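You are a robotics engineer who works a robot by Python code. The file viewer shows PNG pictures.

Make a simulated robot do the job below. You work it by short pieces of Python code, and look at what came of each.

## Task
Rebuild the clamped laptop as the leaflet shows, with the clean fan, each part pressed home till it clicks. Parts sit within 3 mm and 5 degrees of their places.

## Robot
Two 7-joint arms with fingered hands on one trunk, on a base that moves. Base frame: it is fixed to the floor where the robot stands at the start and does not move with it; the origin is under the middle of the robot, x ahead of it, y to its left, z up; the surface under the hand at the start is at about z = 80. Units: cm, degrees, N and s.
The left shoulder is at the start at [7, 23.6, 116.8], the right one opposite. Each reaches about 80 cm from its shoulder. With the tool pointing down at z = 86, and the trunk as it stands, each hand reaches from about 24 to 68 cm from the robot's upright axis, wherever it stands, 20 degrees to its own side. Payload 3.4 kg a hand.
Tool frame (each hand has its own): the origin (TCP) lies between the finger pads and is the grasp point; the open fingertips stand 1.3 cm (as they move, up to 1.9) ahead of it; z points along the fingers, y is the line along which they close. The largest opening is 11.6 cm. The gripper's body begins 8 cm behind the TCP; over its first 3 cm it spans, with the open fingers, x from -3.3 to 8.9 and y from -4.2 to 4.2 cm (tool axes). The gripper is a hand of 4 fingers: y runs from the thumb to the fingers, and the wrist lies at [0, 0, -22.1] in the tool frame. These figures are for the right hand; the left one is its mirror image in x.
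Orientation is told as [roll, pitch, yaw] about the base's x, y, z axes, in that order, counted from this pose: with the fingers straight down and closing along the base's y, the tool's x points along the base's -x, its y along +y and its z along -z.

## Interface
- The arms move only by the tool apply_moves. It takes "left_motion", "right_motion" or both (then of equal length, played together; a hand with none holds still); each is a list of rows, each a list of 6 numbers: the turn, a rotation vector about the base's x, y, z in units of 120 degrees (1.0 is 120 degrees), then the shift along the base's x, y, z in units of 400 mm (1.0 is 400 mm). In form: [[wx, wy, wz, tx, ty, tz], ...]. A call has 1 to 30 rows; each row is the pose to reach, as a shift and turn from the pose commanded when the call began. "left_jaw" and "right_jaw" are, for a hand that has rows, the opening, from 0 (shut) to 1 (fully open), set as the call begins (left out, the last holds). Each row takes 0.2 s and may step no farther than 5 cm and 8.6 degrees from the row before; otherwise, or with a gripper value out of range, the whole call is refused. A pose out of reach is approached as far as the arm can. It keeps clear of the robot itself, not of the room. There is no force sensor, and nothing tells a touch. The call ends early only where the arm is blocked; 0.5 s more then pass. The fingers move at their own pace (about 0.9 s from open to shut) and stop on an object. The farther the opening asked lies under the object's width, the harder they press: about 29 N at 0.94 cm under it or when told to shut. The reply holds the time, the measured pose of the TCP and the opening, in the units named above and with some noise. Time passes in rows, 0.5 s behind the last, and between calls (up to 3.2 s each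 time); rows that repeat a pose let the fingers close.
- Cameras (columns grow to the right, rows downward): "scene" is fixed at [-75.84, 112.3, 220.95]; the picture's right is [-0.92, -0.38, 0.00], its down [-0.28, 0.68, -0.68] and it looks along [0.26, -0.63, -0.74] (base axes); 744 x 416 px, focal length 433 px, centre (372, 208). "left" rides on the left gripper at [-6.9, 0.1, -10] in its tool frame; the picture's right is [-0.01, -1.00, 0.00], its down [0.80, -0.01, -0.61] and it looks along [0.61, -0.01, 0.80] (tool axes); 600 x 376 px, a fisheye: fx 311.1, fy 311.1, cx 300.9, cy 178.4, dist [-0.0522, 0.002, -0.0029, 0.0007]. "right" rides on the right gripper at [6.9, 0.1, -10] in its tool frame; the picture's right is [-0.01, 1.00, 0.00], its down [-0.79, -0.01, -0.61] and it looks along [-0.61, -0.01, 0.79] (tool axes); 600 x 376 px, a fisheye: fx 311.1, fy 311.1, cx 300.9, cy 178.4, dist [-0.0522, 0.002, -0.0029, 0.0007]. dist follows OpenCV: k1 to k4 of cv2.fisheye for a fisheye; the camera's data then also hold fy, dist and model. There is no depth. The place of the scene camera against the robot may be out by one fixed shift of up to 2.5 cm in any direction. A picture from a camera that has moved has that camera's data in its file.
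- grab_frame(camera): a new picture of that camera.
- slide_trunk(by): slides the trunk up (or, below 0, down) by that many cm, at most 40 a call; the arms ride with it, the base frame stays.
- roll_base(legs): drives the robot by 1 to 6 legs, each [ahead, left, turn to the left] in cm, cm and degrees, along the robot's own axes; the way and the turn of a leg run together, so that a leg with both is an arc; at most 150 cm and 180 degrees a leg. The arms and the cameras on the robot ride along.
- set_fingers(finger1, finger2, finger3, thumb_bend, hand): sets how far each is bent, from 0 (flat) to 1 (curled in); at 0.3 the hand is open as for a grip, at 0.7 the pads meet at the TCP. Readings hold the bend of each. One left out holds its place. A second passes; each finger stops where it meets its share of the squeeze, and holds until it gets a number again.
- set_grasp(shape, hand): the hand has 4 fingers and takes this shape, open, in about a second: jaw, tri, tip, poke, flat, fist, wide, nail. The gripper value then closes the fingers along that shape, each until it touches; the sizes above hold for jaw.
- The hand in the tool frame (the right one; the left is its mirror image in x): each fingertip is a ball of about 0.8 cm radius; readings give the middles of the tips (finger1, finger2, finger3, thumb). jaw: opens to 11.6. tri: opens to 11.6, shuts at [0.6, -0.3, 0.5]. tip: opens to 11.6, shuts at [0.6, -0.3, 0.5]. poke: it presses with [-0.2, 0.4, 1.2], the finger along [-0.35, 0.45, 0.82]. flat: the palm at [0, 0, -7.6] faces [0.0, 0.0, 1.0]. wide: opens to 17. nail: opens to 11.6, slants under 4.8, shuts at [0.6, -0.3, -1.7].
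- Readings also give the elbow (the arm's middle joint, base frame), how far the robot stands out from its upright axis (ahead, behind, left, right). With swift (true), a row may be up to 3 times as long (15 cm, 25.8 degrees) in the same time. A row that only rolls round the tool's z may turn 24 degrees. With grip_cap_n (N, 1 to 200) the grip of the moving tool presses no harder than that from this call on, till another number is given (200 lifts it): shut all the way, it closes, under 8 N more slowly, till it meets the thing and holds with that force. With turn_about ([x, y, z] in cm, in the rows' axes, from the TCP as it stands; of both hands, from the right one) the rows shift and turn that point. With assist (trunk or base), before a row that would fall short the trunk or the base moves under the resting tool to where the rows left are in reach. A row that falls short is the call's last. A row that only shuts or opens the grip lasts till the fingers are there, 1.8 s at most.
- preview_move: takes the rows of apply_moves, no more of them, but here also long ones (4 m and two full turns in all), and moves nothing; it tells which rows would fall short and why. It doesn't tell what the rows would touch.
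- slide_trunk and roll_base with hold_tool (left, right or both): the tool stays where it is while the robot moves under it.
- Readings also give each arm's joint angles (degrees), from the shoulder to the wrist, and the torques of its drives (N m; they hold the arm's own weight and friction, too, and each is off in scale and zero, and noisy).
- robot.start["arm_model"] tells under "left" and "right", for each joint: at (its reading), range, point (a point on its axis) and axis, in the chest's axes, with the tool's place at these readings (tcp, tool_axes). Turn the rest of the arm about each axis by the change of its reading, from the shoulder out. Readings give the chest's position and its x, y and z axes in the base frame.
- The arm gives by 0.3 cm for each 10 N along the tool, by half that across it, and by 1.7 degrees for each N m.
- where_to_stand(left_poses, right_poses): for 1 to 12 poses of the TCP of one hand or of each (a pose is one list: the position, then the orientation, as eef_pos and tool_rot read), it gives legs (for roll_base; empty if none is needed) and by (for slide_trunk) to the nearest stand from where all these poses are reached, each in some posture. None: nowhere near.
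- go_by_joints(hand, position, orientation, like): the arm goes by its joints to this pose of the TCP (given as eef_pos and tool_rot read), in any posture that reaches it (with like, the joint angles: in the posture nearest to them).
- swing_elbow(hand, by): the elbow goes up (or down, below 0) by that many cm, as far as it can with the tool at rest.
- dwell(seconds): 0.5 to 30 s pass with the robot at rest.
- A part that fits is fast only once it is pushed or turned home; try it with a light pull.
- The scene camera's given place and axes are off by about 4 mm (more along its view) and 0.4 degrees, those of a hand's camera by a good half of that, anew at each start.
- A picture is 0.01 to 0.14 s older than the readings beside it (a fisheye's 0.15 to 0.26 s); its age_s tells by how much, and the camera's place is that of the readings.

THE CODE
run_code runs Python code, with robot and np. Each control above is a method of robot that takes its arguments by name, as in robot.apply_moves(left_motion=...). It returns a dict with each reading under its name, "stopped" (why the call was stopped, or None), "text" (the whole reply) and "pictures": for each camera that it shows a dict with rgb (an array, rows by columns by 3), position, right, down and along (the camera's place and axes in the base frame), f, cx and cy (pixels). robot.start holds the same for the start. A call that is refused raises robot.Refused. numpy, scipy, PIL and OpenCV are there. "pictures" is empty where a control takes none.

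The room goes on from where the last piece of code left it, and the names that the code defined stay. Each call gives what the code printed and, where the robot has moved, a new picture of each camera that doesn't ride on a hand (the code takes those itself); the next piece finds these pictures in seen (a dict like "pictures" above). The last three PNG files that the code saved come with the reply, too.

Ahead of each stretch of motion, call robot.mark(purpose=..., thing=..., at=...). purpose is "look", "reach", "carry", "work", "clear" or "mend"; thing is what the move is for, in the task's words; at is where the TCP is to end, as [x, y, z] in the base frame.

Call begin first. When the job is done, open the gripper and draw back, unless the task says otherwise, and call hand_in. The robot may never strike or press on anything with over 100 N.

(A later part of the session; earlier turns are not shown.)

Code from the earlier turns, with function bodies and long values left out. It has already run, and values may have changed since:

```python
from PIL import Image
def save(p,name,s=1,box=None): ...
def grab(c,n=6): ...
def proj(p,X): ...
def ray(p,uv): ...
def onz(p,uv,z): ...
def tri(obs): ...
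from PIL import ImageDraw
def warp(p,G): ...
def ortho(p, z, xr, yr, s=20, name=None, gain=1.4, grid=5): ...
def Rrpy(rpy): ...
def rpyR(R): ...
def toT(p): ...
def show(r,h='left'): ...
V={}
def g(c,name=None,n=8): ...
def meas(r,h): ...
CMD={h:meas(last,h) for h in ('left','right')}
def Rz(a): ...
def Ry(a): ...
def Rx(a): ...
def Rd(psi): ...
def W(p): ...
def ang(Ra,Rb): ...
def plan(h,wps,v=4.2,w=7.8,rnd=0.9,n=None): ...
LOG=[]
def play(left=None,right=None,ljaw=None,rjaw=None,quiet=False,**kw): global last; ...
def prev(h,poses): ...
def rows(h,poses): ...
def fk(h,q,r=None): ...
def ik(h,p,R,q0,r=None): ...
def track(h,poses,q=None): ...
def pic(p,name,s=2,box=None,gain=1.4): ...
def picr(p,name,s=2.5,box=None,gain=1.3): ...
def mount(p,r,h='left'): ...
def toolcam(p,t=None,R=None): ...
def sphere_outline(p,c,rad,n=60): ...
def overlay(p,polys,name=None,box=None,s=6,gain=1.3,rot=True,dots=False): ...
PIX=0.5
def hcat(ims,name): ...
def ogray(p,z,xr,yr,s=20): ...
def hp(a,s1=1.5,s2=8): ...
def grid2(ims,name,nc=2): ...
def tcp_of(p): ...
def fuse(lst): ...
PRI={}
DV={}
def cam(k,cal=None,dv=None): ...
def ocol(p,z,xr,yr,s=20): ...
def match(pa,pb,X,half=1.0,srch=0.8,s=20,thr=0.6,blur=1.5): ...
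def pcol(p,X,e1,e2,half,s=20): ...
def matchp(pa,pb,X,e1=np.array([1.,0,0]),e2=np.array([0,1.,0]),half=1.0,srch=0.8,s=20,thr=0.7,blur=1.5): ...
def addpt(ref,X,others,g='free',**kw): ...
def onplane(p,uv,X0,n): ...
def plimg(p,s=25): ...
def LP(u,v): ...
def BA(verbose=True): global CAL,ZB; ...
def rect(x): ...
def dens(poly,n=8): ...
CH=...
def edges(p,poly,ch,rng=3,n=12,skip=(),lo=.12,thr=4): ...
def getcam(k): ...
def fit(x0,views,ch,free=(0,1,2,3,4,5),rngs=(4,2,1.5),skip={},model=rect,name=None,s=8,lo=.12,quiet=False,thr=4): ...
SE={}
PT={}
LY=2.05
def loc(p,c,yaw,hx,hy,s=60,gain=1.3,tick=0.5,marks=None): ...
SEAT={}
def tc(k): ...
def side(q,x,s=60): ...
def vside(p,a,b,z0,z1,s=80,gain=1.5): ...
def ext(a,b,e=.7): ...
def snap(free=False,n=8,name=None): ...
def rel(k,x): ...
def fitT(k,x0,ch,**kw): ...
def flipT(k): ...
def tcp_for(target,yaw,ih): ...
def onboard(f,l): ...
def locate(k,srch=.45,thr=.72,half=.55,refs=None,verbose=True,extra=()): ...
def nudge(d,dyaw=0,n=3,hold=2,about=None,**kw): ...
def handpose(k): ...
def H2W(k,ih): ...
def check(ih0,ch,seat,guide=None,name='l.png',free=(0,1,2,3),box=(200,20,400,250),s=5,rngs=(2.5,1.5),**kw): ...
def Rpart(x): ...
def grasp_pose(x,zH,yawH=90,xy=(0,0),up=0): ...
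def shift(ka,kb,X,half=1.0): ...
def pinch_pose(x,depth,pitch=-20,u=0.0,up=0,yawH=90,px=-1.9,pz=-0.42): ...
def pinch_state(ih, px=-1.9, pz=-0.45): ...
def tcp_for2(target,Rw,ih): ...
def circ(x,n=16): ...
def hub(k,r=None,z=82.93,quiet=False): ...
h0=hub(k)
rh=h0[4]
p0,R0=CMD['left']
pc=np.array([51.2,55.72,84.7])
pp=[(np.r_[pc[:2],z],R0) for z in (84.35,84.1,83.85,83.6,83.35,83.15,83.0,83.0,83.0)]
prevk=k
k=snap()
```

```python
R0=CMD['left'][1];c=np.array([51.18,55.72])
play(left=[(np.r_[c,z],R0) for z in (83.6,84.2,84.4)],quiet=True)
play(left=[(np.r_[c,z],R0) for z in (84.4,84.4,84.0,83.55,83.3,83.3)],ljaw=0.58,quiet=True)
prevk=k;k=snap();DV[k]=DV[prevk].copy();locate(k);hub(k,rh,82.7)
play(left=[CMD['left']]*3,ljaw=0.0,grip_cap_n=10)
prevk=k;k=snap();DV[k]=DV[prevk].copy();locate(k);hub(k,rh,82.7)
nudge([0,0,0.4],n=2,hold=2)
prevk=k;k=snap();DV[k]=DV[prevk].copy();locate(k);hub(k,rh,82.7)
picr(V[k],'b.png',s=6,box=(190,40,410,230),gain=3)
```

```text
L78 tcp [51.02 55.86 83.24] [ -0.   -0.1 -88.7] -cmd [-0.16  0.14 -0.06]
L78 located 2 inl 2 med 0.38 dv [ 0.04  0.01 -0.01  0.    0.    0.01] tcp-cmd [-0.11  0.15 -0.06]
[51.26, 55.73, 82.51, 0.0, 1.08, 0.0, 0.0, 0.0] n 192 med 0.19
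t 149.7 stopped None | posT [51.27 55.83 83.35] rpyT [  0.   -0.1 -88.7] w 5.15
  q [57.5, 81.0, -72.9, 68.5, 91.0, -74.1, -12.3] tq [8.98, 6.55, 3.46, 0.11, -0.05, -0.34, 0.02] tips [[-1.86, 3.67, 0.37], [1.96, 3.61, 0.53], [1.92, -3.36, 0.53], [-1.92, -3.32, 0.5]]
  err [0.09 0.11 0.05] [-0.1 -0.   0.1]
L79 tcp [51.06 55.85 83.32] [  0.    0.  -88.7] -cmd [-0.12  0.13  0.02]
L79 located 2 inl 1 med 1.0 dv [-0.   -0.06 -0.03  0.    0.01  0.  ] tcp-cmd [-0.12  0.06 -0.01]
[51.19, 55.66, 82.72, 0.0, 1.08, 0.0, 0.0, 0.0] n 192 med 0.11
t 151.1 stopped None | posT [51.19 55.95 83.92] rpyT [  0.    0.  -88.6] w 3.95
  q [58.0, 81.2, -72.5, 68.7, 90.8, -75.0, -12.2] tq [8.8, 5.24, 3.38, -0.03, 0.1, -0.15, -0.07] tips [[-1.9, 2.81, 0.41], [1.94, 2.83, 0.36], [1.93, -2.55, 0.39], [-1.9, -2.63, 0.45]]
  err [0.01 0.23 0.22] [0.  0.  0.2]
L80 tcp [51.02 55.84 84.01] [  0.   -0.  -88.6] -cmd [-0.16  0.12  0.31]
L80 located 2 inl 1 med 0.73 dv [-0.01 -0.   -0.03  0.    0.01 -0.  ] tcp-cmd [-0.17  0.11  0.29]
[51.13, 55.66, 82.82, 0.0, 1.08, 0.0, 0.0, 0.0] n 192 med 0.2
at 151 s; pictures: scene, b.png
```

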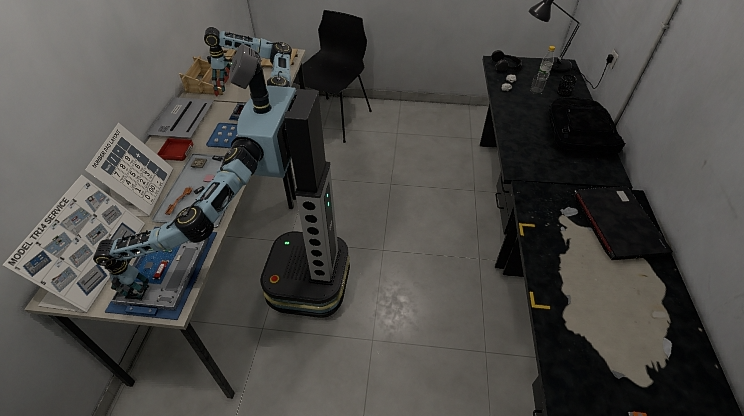

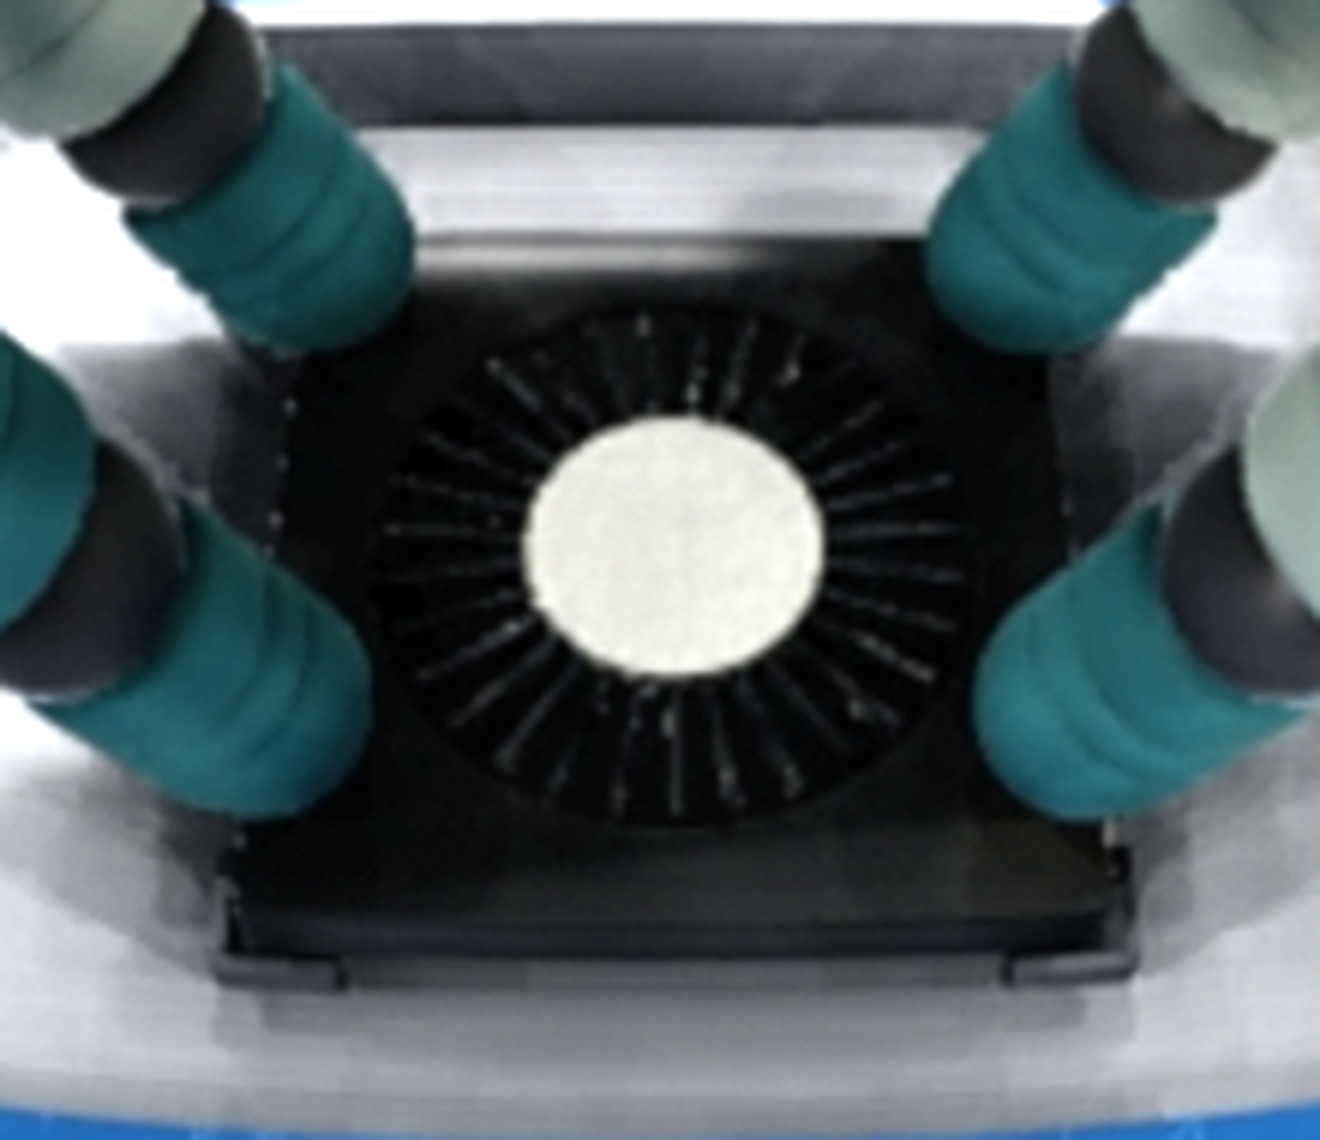

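```python
def hubz(k):
    h=hub(k,rh,82.7,quiet=True);p=cam(k);d=h[:3]-p['position'];t=(55.71-p['position'][1])/d[1];return np.round(p['position']+t*d,2)
for kk in ['L76','L77','L78','L79','L80']:print(kk,hubz(kk))
cands=[]
for kk in PRI:
    p=cam(kk);u=proj(p,np.array([[55.5,3,81.3],[58.5,15,81.3]]));d=np.linalg.norm(p['position']-[57,9,81])
    if (u[:,0]>20).all() and (u[:,0]<580).all() and (u[:,1]>10).all() and (u[:,1]<312).all(): cands.append((kk,np.round(p['position'],1),round(d,1)))
print(cands)
ims=[ortho(cam(kk),81.3,(51,63),(-2,21),s=30,gain=1.5,grid=2) for kk in ['L5','L41','L49','L66','L70','L1']]
grid2(ims,'a.png',2)
```

```text
L76 [51.1  55.71 82.93]
L77 [51.19 55.71 82.66]
L78 [51.26 55.71 82.54]
L79 [51.19 55.71 82.63]
L80 [51.13 55.71 82.74]
[('L4', array([ 39.1,  36.9, 102.5]), np.float64(39.5)), ('L5', array([ 39. ,  -4. , 106.3]), np.float64(33.6)), ('L6', array([ 53.1, -10.4,  96.5]), np.float64(25.1)), ('L12', array([ 52.7, -11. ,  93.2]), np.float64(23.8)), ('L13', array([ 52.7, -11. ,  93.2]), np.float64(23.8)), ('L48', array([44.1,  1.9, 97.7]), np.float64(22.3)), ('L49', array([44.1,  1.9, 97.7]), np.float64(22.3)), ('L66', array([44.2, 18.9, 95.4]), np.float64(21.7)), ('L67', array([44.3, 19.1, 92.4]), np.float64(19.8)), ('L68', array([44.3, 19.1, 92.4]), np.float64(19.8)), ('L69', array([44.3, 19.1, 92.4]), np.float64(19.8)), ('L70', array([44.1, 19. , 96. ]), np.float64(22.1))]
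at 151 s; pictures: a.png
```

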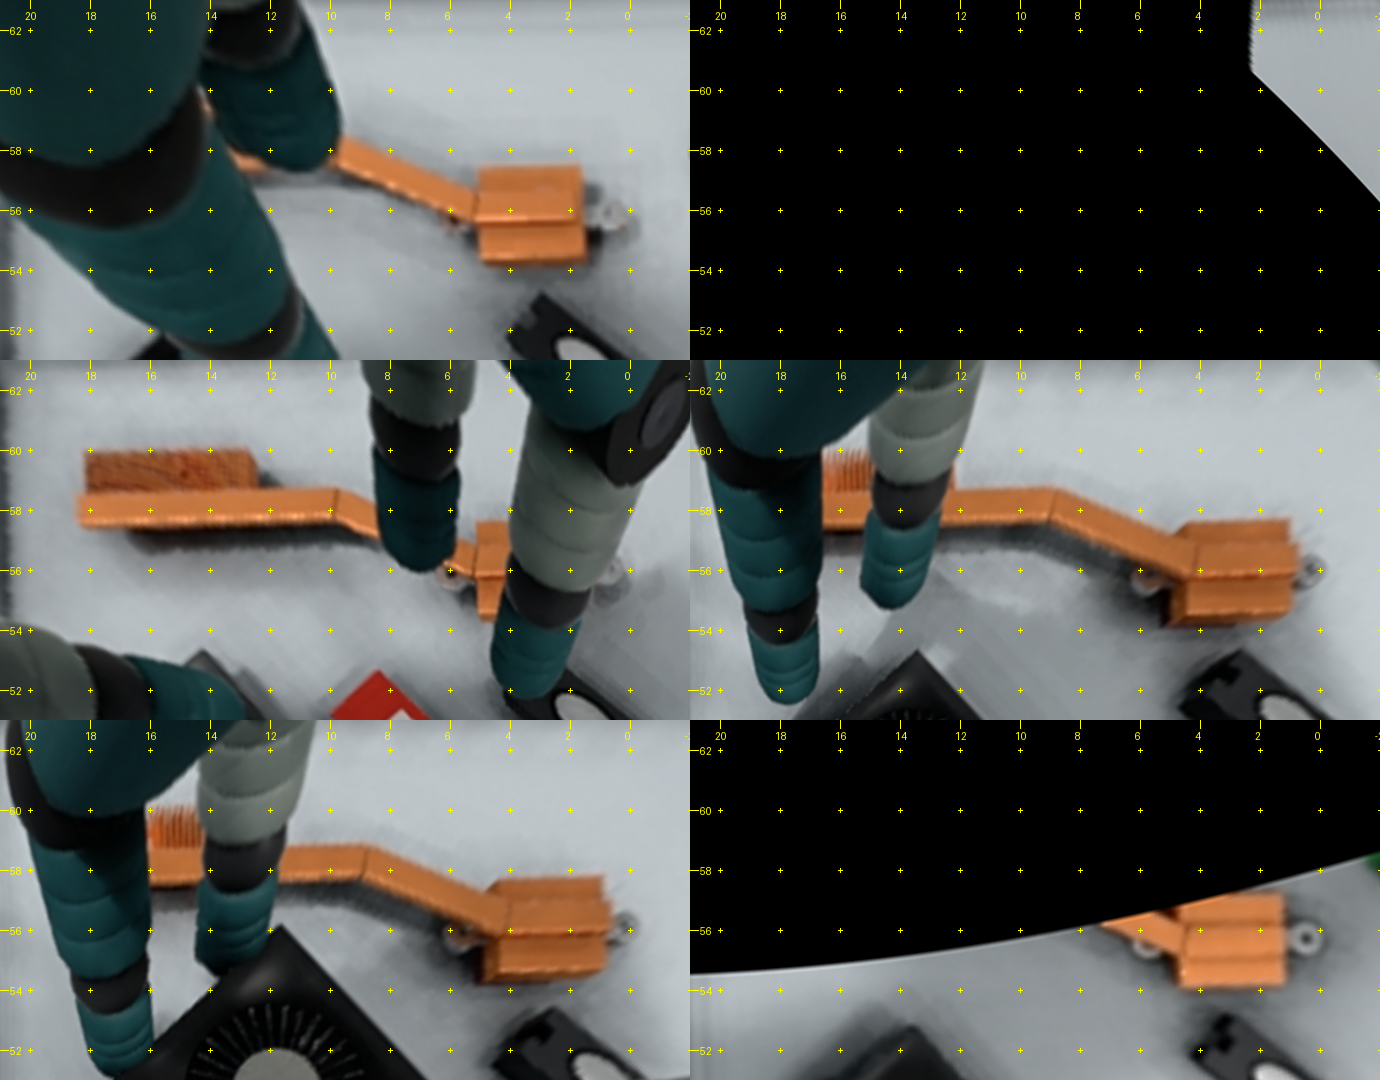

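```python
def crop(k,c,hw=45,hh=35,s=8,gain=1.5):
    p=cam(k);u=proj(p,np.array(c));box=(int(u[0]-hw),int(u[1]-hh),int(u[0]+hw),int(u[1]+hh))
    im=Image.fromarray(np.clip(p['rgb']*gain,0,255).astype(np.uint8)).crop(box).rotate(180)
    im=im.resize((im.width*s,im.height*s),Image.BICUBIC);ImageDraw.Draw(im).text((3,3),k+str(box),fill=(255,255,0));return im
grid2([crop(kk,[55.7,3.5,81.2]) for kk in ['L69','L66','L6','L12']],'a.png',2)
grid2([crop(kk,[58.5,15,81.2]) for kk in ['L49','L66','L6','L12']],'b.png',2)
```

```text
at 151 s; pictures: a.png, b.png
```

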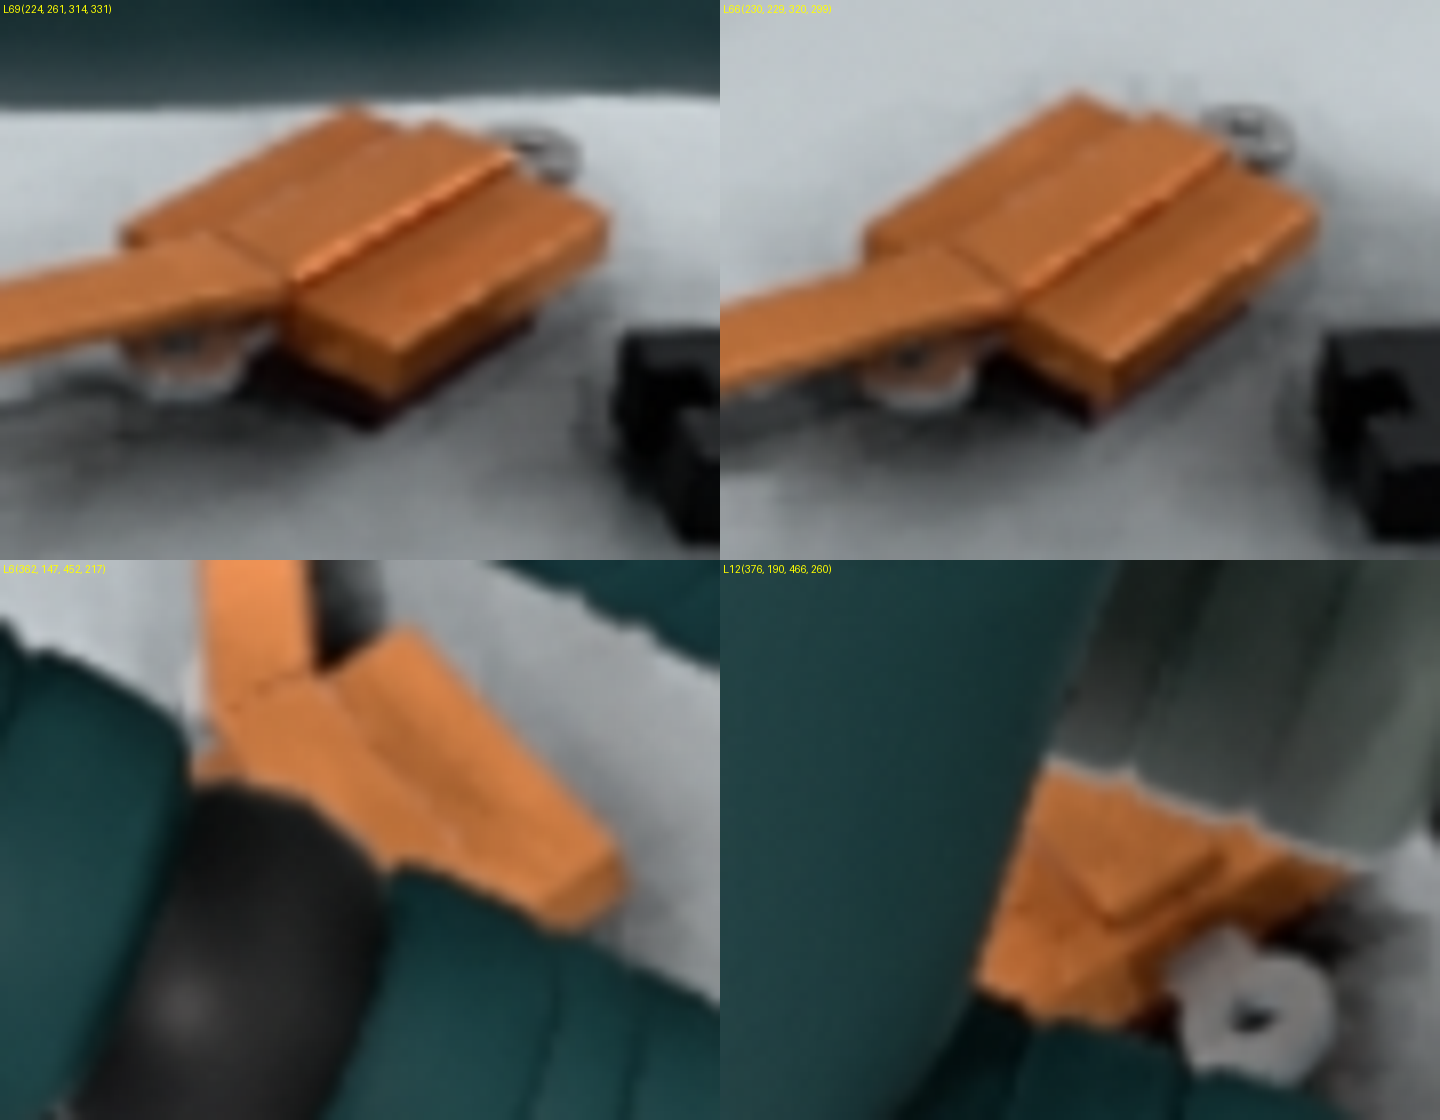

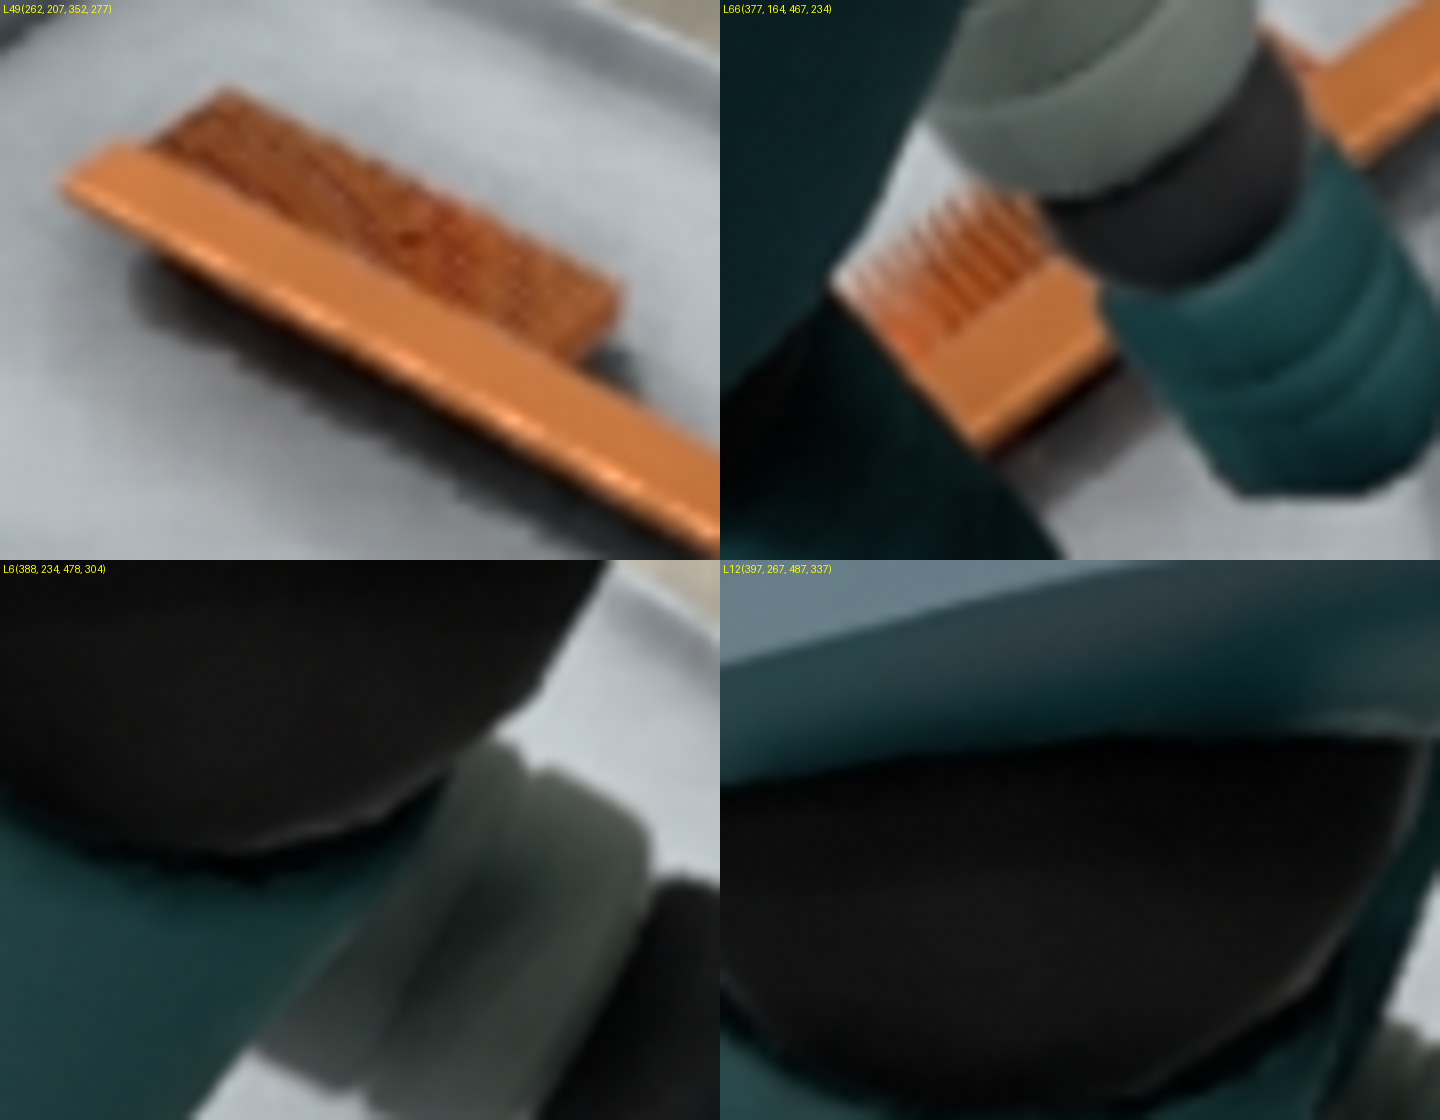

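```python
print(PIX)
def cp(k,box,X,Y,s=8): return (cam(k),np.array([box[2]-X/s-PIX,box[3]-Y/s-PIX]))
b69=(224,261,314,331);b66=(230,229,320,299);b6=(362,147,452,217);b12=(376,190,466,260)
print('FR',tri([cp('L69',b69,352,101),cp('L66',b66,360,91),cp('L6',b6,622,290)]))
print('FL',tri([cp('L69',b69,118,235),cp('L66',b66,143,230),cp('L6',b6,412,63)]))
print('NL',tri([cp('L69',b69,395,352),cp('L66',b66,395,365)]))
print('NR',tri([cp('L69',b69,612,210),cp('L66',b66,602,205)]))
print('pipe right far',tri([cp('L69',b69,432,122),cp('L66',b66,435,112),cp('L12',b12,505,285)]))
print('pipe right near',tri([cp('L69',b69,517,155),cp('L66',b66,510,152),cp('L12',b12,395,358)]))
print('eye R',tri([cp('L69',b69,530,150),cp('L66',b66,525,130),cp('L12',b12,530,455)]))
grid2([crop(kk,[55.7,3.5,81.2],hw=30,hh=24,s=12) for kk in ['L5','L1','L4','L70']],'a.png',2)
grid2([crop(kk,[58.5,15,81.2],hw=30,hh=24,s=12) for kk in ['L4','L0','L2','L70']],'b.png',2)
```

```text
0.5
FR (array([57.28996205,  1.45753657, 81.66616818]), [array([0., 0.]), array([-0.4, -0.3]), array([-0.3,  0.5])])
FL (array([57.19085598,  4.86749805, 81.6033128 ]), [array([-0.1,  1. ]), array([ 0., -1.]), array([-0.2,  0.1])])
NL (array([54.51409218,  4.38169799, 81.24777597]), [array([0.1, 0. ]), array([-0.1, -0. ])])
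NR (array([54.54604125,  1.03508166, 81.41247871]), [array([0.1, 0. ]), array([-0.1, -0. ])])
pipe right far (array([56.27405884,  1.60515897, 81.92864557]), [array([0.3, 0.7]), array([ 0. , -0.4]), array([ 0.2, -0.6])])
pipe right near (array([55.34700094,  1.5710336 , 81.89908888]), [array([0.5, 0.4]), array([-0.2, -0.1]), array([ 0.3, -0.6])])
eye R (array([55.81153003,  0.57251246, 81.43726984]), [array([0.3, 0.6]), array([-0.4, -0.7]), array([-0.2,  0.2])])
at 151 s; pictures: a.png, b.png
```

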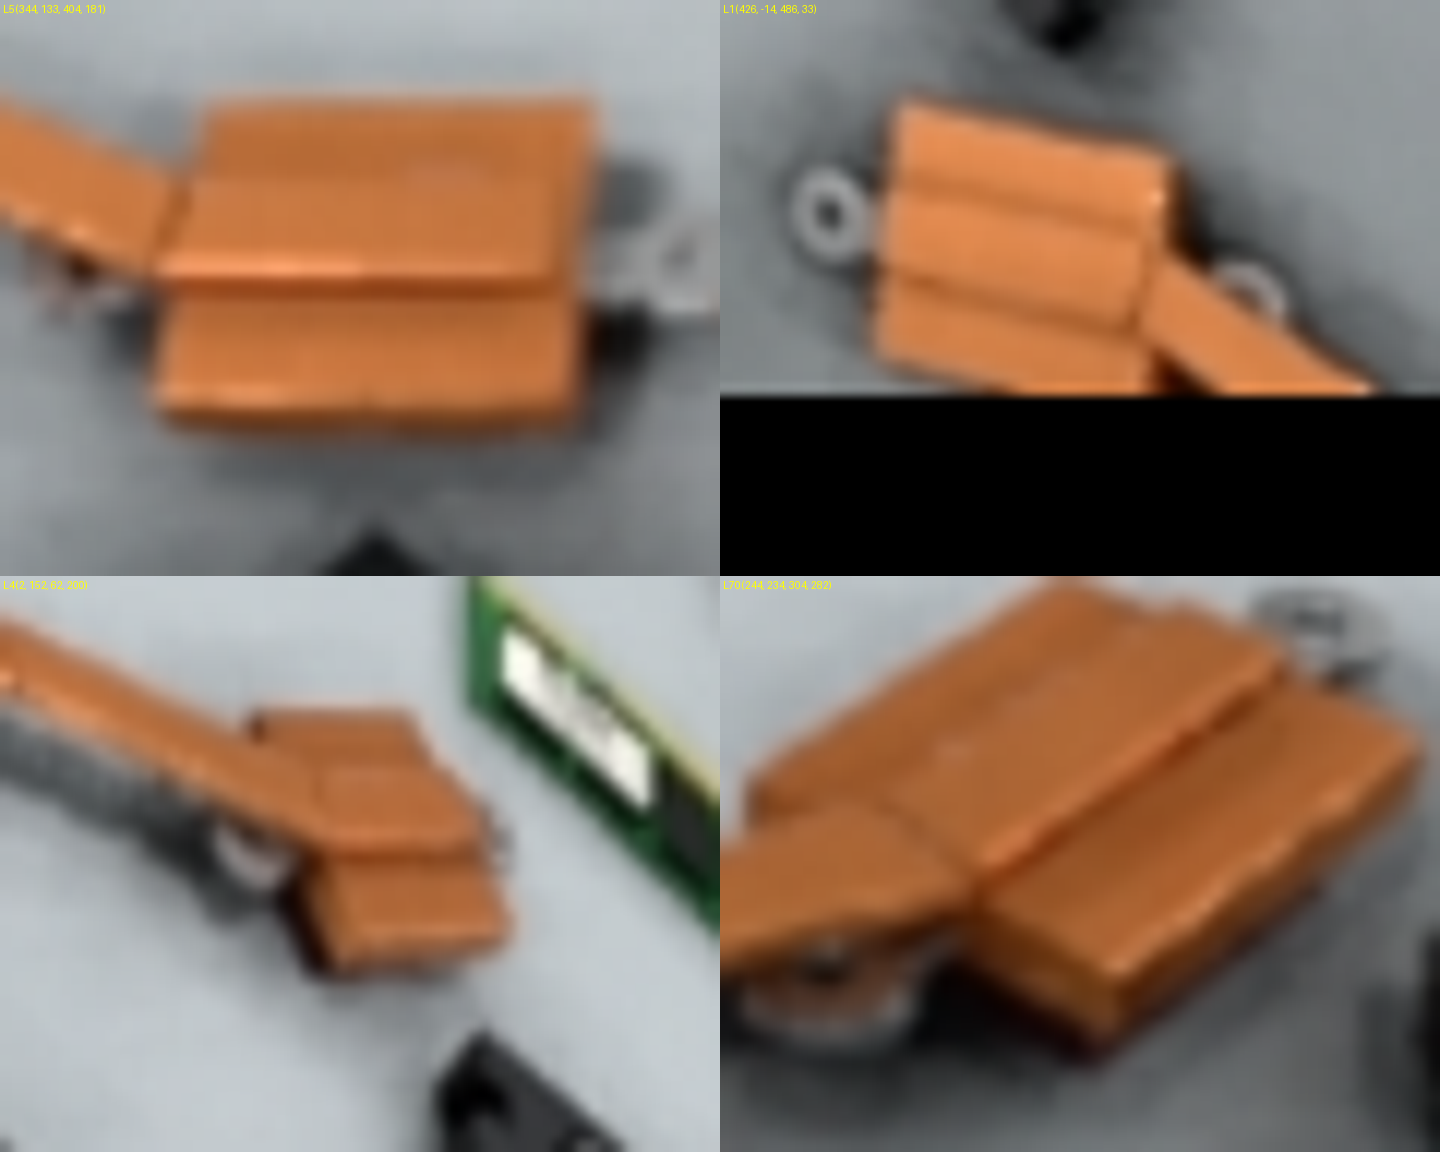

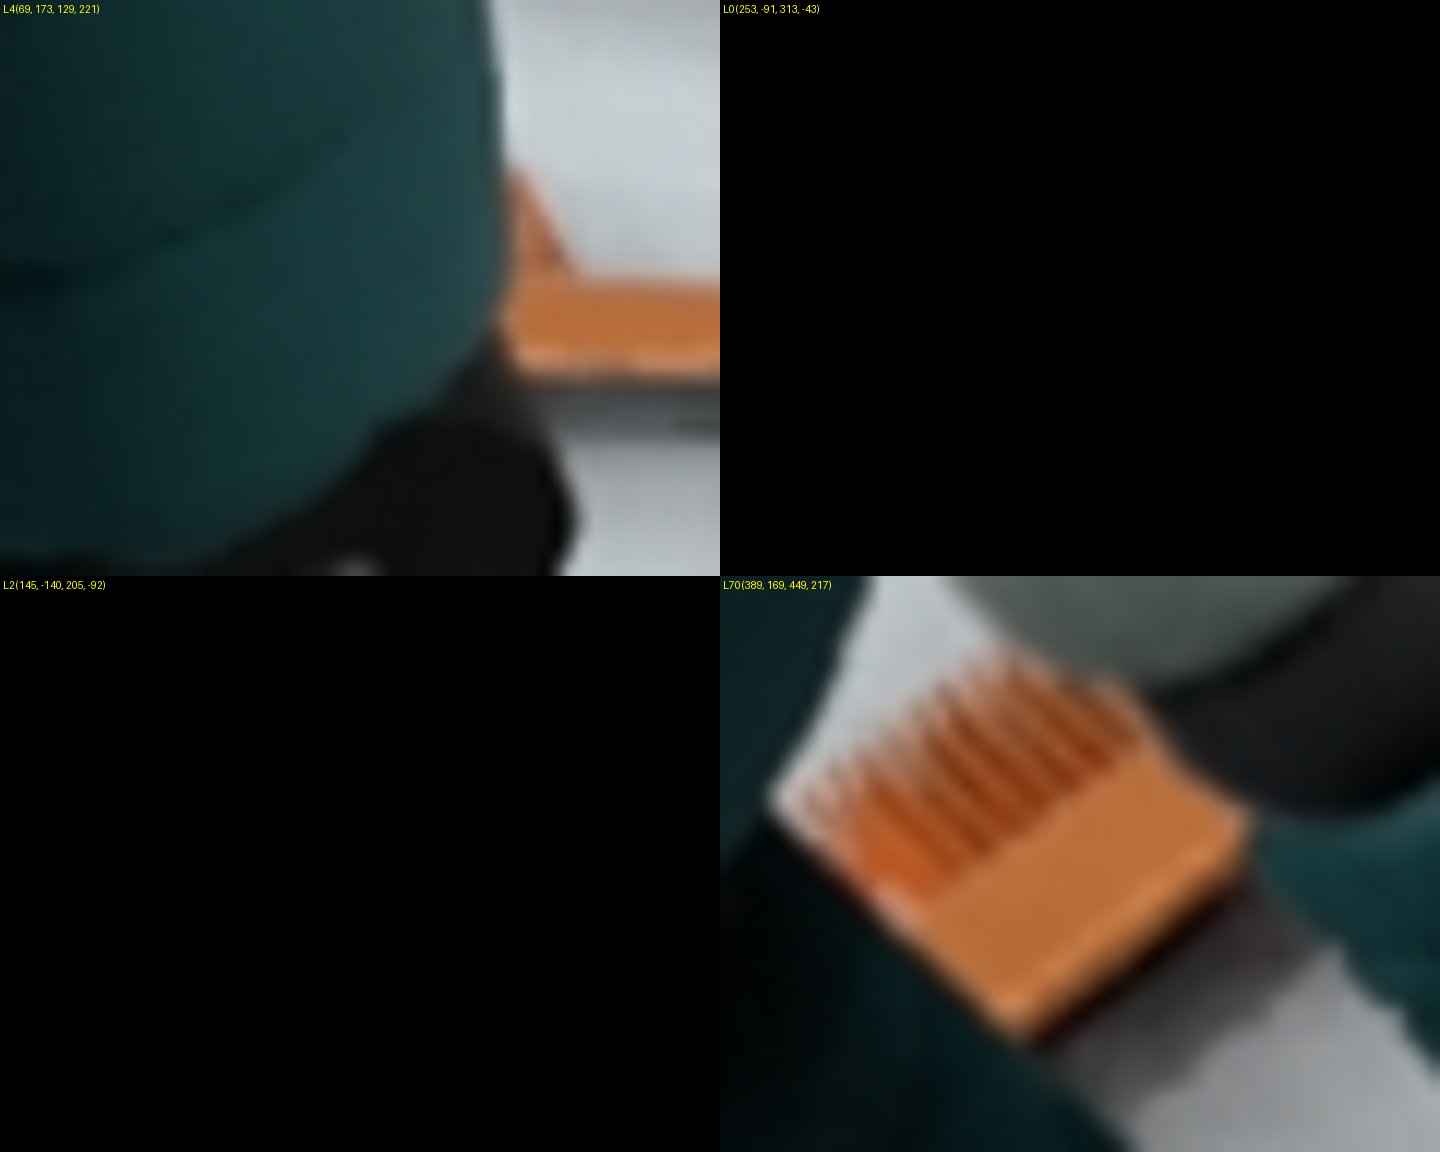

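```python
for kk in ['L69','L70','L71','L72','L73','L74']:
    p=V[kk];I=p['rgb'].mean(-1)[125:185,265:335].astype(float);hi=np.median(I[25:35,28:40]);lo=8
    Wt=np.clip((I-0.3*hi)/(0.4*hi),0,1);from scipy import ndimage as ni
    lab,n=ni.label(Wt>0);m=ni.binary_opening(lab==lab[30,34],iterations=3);m=ni.binary_dilation(m,iterations=1);Wt*=m
    yy,xx=np.mgrid[:60,:70];print(kk,round((Wt*xx).sum()/Wt.sum(),2),round((Wt*yy).sum()/Wt.sum(),2),round(Wt.sum(),1))
c=[(kk,round(float(np.linalg.norm(cam(kk)['position']-[52.6,44,82.3])),1),np.round(proj(cam(kk),np.array([[52.6,41.4,82.4],[52.5,46.8,82.4]]))).tolist()) for kk in PRI if PRI[kk][0][1]>28]
print([a for a in c if all(5<u[0]<595 and 5<u[1]<315 for u in a[2])])
print([ (l['t'],l['left_fingertips']) for l in LOG if l['left_fingertips'][0][2]<-1][:3])
```

```text
L69 33.16 28.6 1850.1
L70 32.7 28.9 1859.8
L71 32.59 28.83 1842.8
L72 32.61 28.83 1845.5
L73 32.73 28.82 1846.9
L74 33.08 28.89 1843.0
[('L2', 32.4, [[242.0, 126.0], [248.0, 170.0]]), ('L4', 25.3, [[355.0, 158.0], [418.0, 159.0]]), ('L19', 20.5, [[327.0, 265.0], [320.0, 308.0]]), ('L20', 20.3, [[326.0, 264.0], [320.0, 308.0]]), ('L47', 15.0, [[167.0, 57.0], [190.0, 158.0]]), ('L57', 16.5, [[179.0, 93.0], [193.0, 189.0]]), ('L58', 16.1, [[179.0, 97.0], [194.0, 195.0]]), ('L59', 16.1, [[179.0, 97.0], [194.0, 195.0]]), ('L60', 15.9, [[173.0, 93.0], [188.0, 193.0]]), ('L61', 15.6, [[170.0, 95.0], [186.0, 196.0]]), ('L62', 15.5, [[171.0, 95.0], [187.0, 197.0]]), ('L63', 15.4, [[173.0, 95.0], [188.0, 198.0]]), ('L64', 14.6, [[172.0, 50.0], [188.0, 156.0]]), ('L65', 14.1, [[159.0, 57.0], [178.0, 165.0]])]
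[(18.1, [[-1.87, 2.55, -1.47], [1.87, 2.61, -1.52], [1.86, -2.62, -1.39], [-1.92, -2.68, -1.5]]), (19.5, [[-1.87, 2.73, -1.46], [1.91, 2.66, -1.53], [1.89, -2.64, -1.57], [-1.92, -2.68, -1.5]]), (20.2, [[-1.87, 2.73, -1.46], [1.91, 2.66, -1.53], [1.89, -2.64, -1.57], [-1.92, -2.68, -1.5]])]
at 151 s; pictures: none, as the robot has not moved
```

```python
grid2([crop(kk,c,hw=18,hh=14,s=13,gain=2) for c in ([52.6,41.4,82.4],[52.5,46.8,82.4]) for kk in ['L47','L57','L4']]+[crop(kk,c,hw=18,hh=14,s=13,gain=2) for kk,c in [('L20',[52.6,41.4,82.4]),('L2',[52.6,41.4,82.4]),('L2',[52.5,46.8,82.4])]],'a.png',3)
loc('L47',np.r_[SE['cpu'][:2],82.2],LY,4,5,s=80,gain=1.8).save('b.png')
print([kk for kk in DV],[ (kk,np.round(cam(kk)['position'],1)) for kk in ['L2','L4','L20','L47','L57','L32']])
```

```text
['L0', 'L1', 'L2', 'L3', 'L4', 'L5', 'L20', 'L21', 'L22', 'L23', 'L24', 'L25', 'L26', 'L32', 'L33', 'L34', 'L35', 'L36', 'L47', 'L57', 'L58', 'L59', 'L60', 'L61', 'L62', 'L63', 'L64', 'L65', 'L71', 'L72', 'L73', 'L74', 'L75', 'L76', 'L77', 'L78', 'L79', 'L80'] [('L2', array([ 47. ,  27. , 109.3])), ('L4', array([ 39.1,  36.9, 102.5])), ('L20', array([54.7, 27. , 93.2])), ('L47', array([46.9, 38.7, 95.2])), ('L57', array([45.8, 38.8, 96.4])), ('L32', array([49.9, 26.7, 92.7]))]
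at 151 s; pictures: a.png, b.png
```

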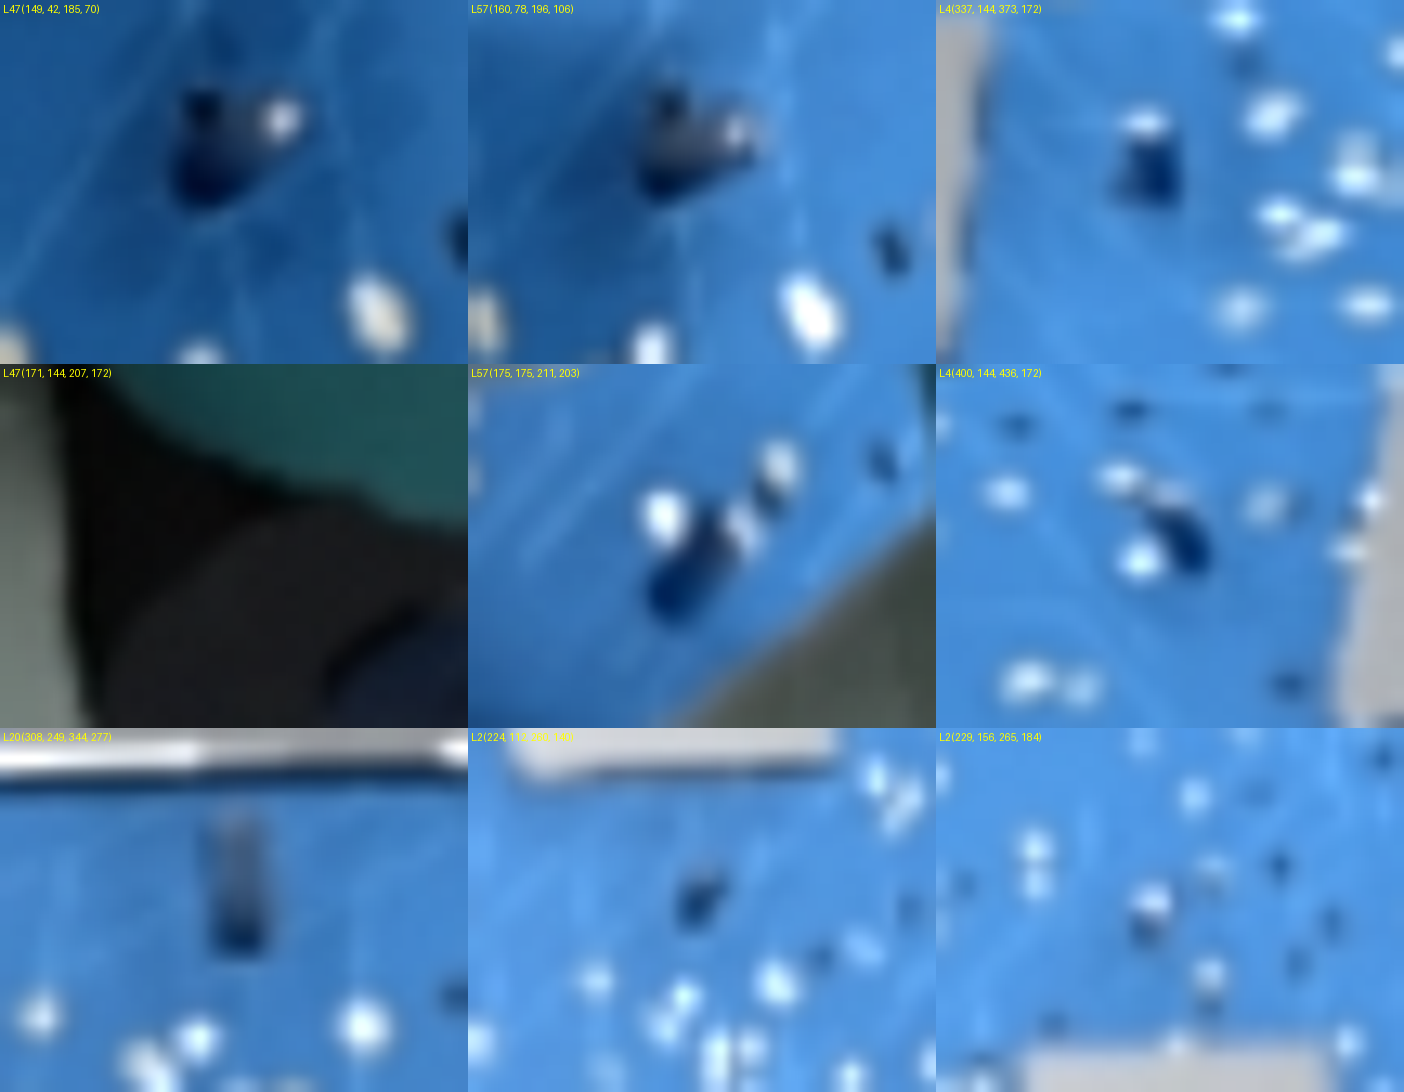

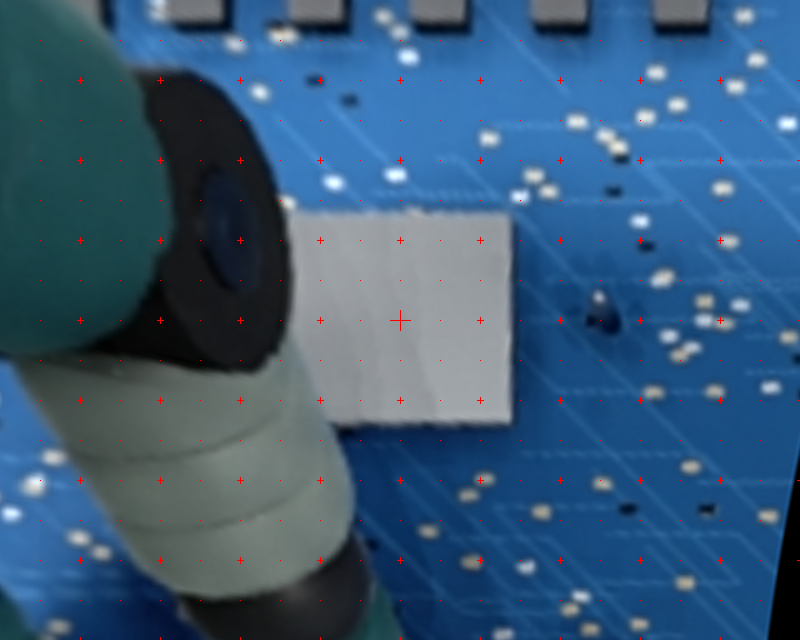

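```python
print('Rpin',tri([cp('L47',(149,42,185,70),275,120,13),cp('L57',(160,78,196,106),262,132,13),cp('L4',(337,144,373,172),209,122,13),cp('L20',(308,249,344,277),238,90,13)]))
print('Lpin',tri([cp('L57',(175,175,211,203),265,160,13),cp('L4',(400,144,436,172),225,132,13),cp('L2',(229,156,265,184),215,172,13)]))
for s_ in(-1,1):print(SE['cpu'][:2]+Rz(LY)[:2,1]*2.62*s_)
CH['orange']=lambda im:im[...,0].astype(float)-im[...,2]
xs=fit(np.r_[55.75,3.15,81.63,1,3.0,3.4,0,0],['L5','L70','L66','L1'],'orange',free=(0,1,2,3,4,5),rngs=(3,2,1.5),skip={0:(2,3),1:(2,3),2:(2,3),3:(0,3)},name='a.png',s=5)
ims=[ortho(cam(kk),81.9,(52,62),(-1,20),s=33,gain=1.5,grid=1) for kk in ['L49','L66','L4','L5']]
grid2(ims,'b.png',2)
```

```text
Rpin (array([52.674175  , 41.45758336, 82.77418919]), [array([-0.3,  0. ]), array([-0.7,  0.3]), array([-0.1, -0.6]), array([0.2, 0. ])])
Lpin (array([52.40425248, 46.55096311, 82.91324516]), [array([ 0.7, -0.4]), array([-0.6, -0.3]), array([-0.4,  0.7])])
[52.67519378 41.44422751]
[52.48775051 46.68087387]
[55.67, 3.09, 81.78, 2.13, 3.02, 3.28, 0.0, 0.0] n 92 med 0.26
at 151 s; pictures: a.png, b.png
```

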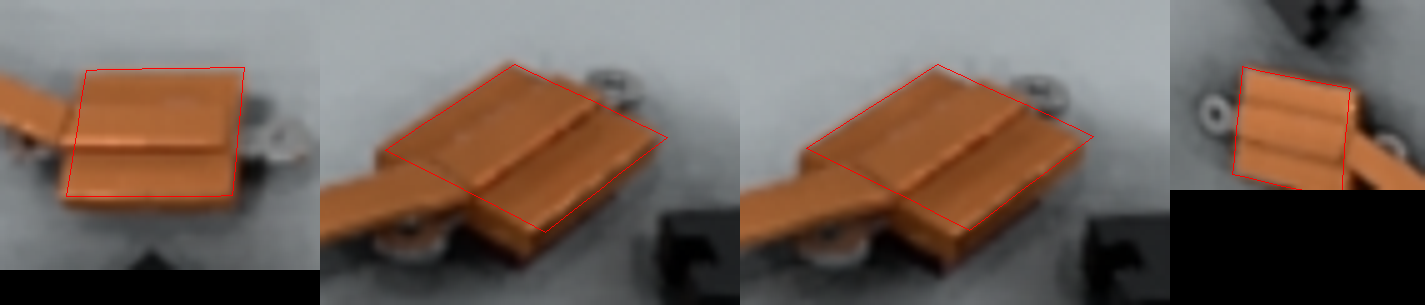

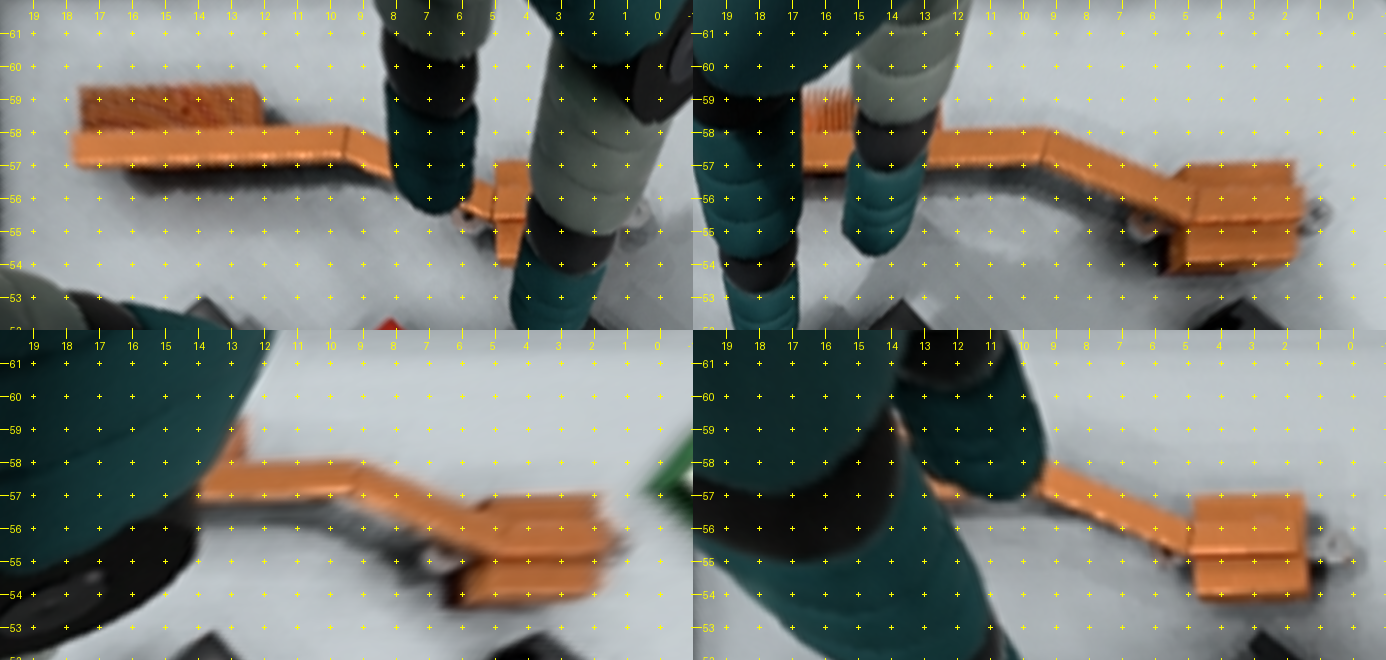

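```python
PT['hs']=np.r_[55.75,3.15,81.63,1.3,3.0,3.35,0,0]
robot.mark(purpose='reach',thing='heat sink',at=W([55.75,3.15,81.9]))
p0,R0=CMD['left'];Rh=Rd(-88.7)
pp=plan('left',[(p0+[0,0,2.0],R0,1.5)],rnd=0.5);play(left=pp+[pp[-1]],ljaw=0.32,quiet=True)
prevk=k;k=snap();locate(k);print(hubz(k));picr(V[k],'b.png',s=5,box=(180,20,420,240),gain=2.5)
pp=plan('left',[(np.array([52,48,88.]),Rh),(np.array([55.5,10,87.5]),Rh),(np.array([55.75,3.15,85.3]),Rh),(np.array([55.75,3.15,84.0]),Rh,1.5)])
print(track('left',pp));play(left=pp+[pp[-1]]*2)
k=snap(name='a.png')
```

```text
L81 tcp [51.11 55.78 85.77] [ -0.   -0.  -88.7] -cmd [-0.07  0.06  0.07]
L81 located 2 inl 2 med 0.22 dv [-0.13  0.01 -0.04  0.01  0.02 -0.01] tcp-cmd [-0.2   0.07  0.03]
[51.1  55.71 84.28]
(array([ 65.5,  26.9, -79. ,  94.2,  68.4, -91. ,  66.1]), np.float64(0.0))
t 157.5 stopped None | posT [55.77  3.23 83.88] rpyT [  0.    0.  -88.7] w 3.92
  q [65.9, 27.6, -79.8, 95.4, 68.7, -90.5, 66.8] tq [15.87, 0.37, 3.5, 2.61, -0.05, -0.06, 0.0] tips [[-1.9, 2.81, 0.41], [1.94, 2.83, 0.36], [1.93, -2.55, 0.39], [-1.9, -2.63, 0.45]]
  err [ 0.02  0.08 -0.12] [ 0.  0. -0.]
L82 tcp [55.64  3.12 83.93] [  0.    0.  -88.8] -cmd [-0.11 -0.03 -0.07]
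at 158 s; pictures: scene, b.png, a.png
```

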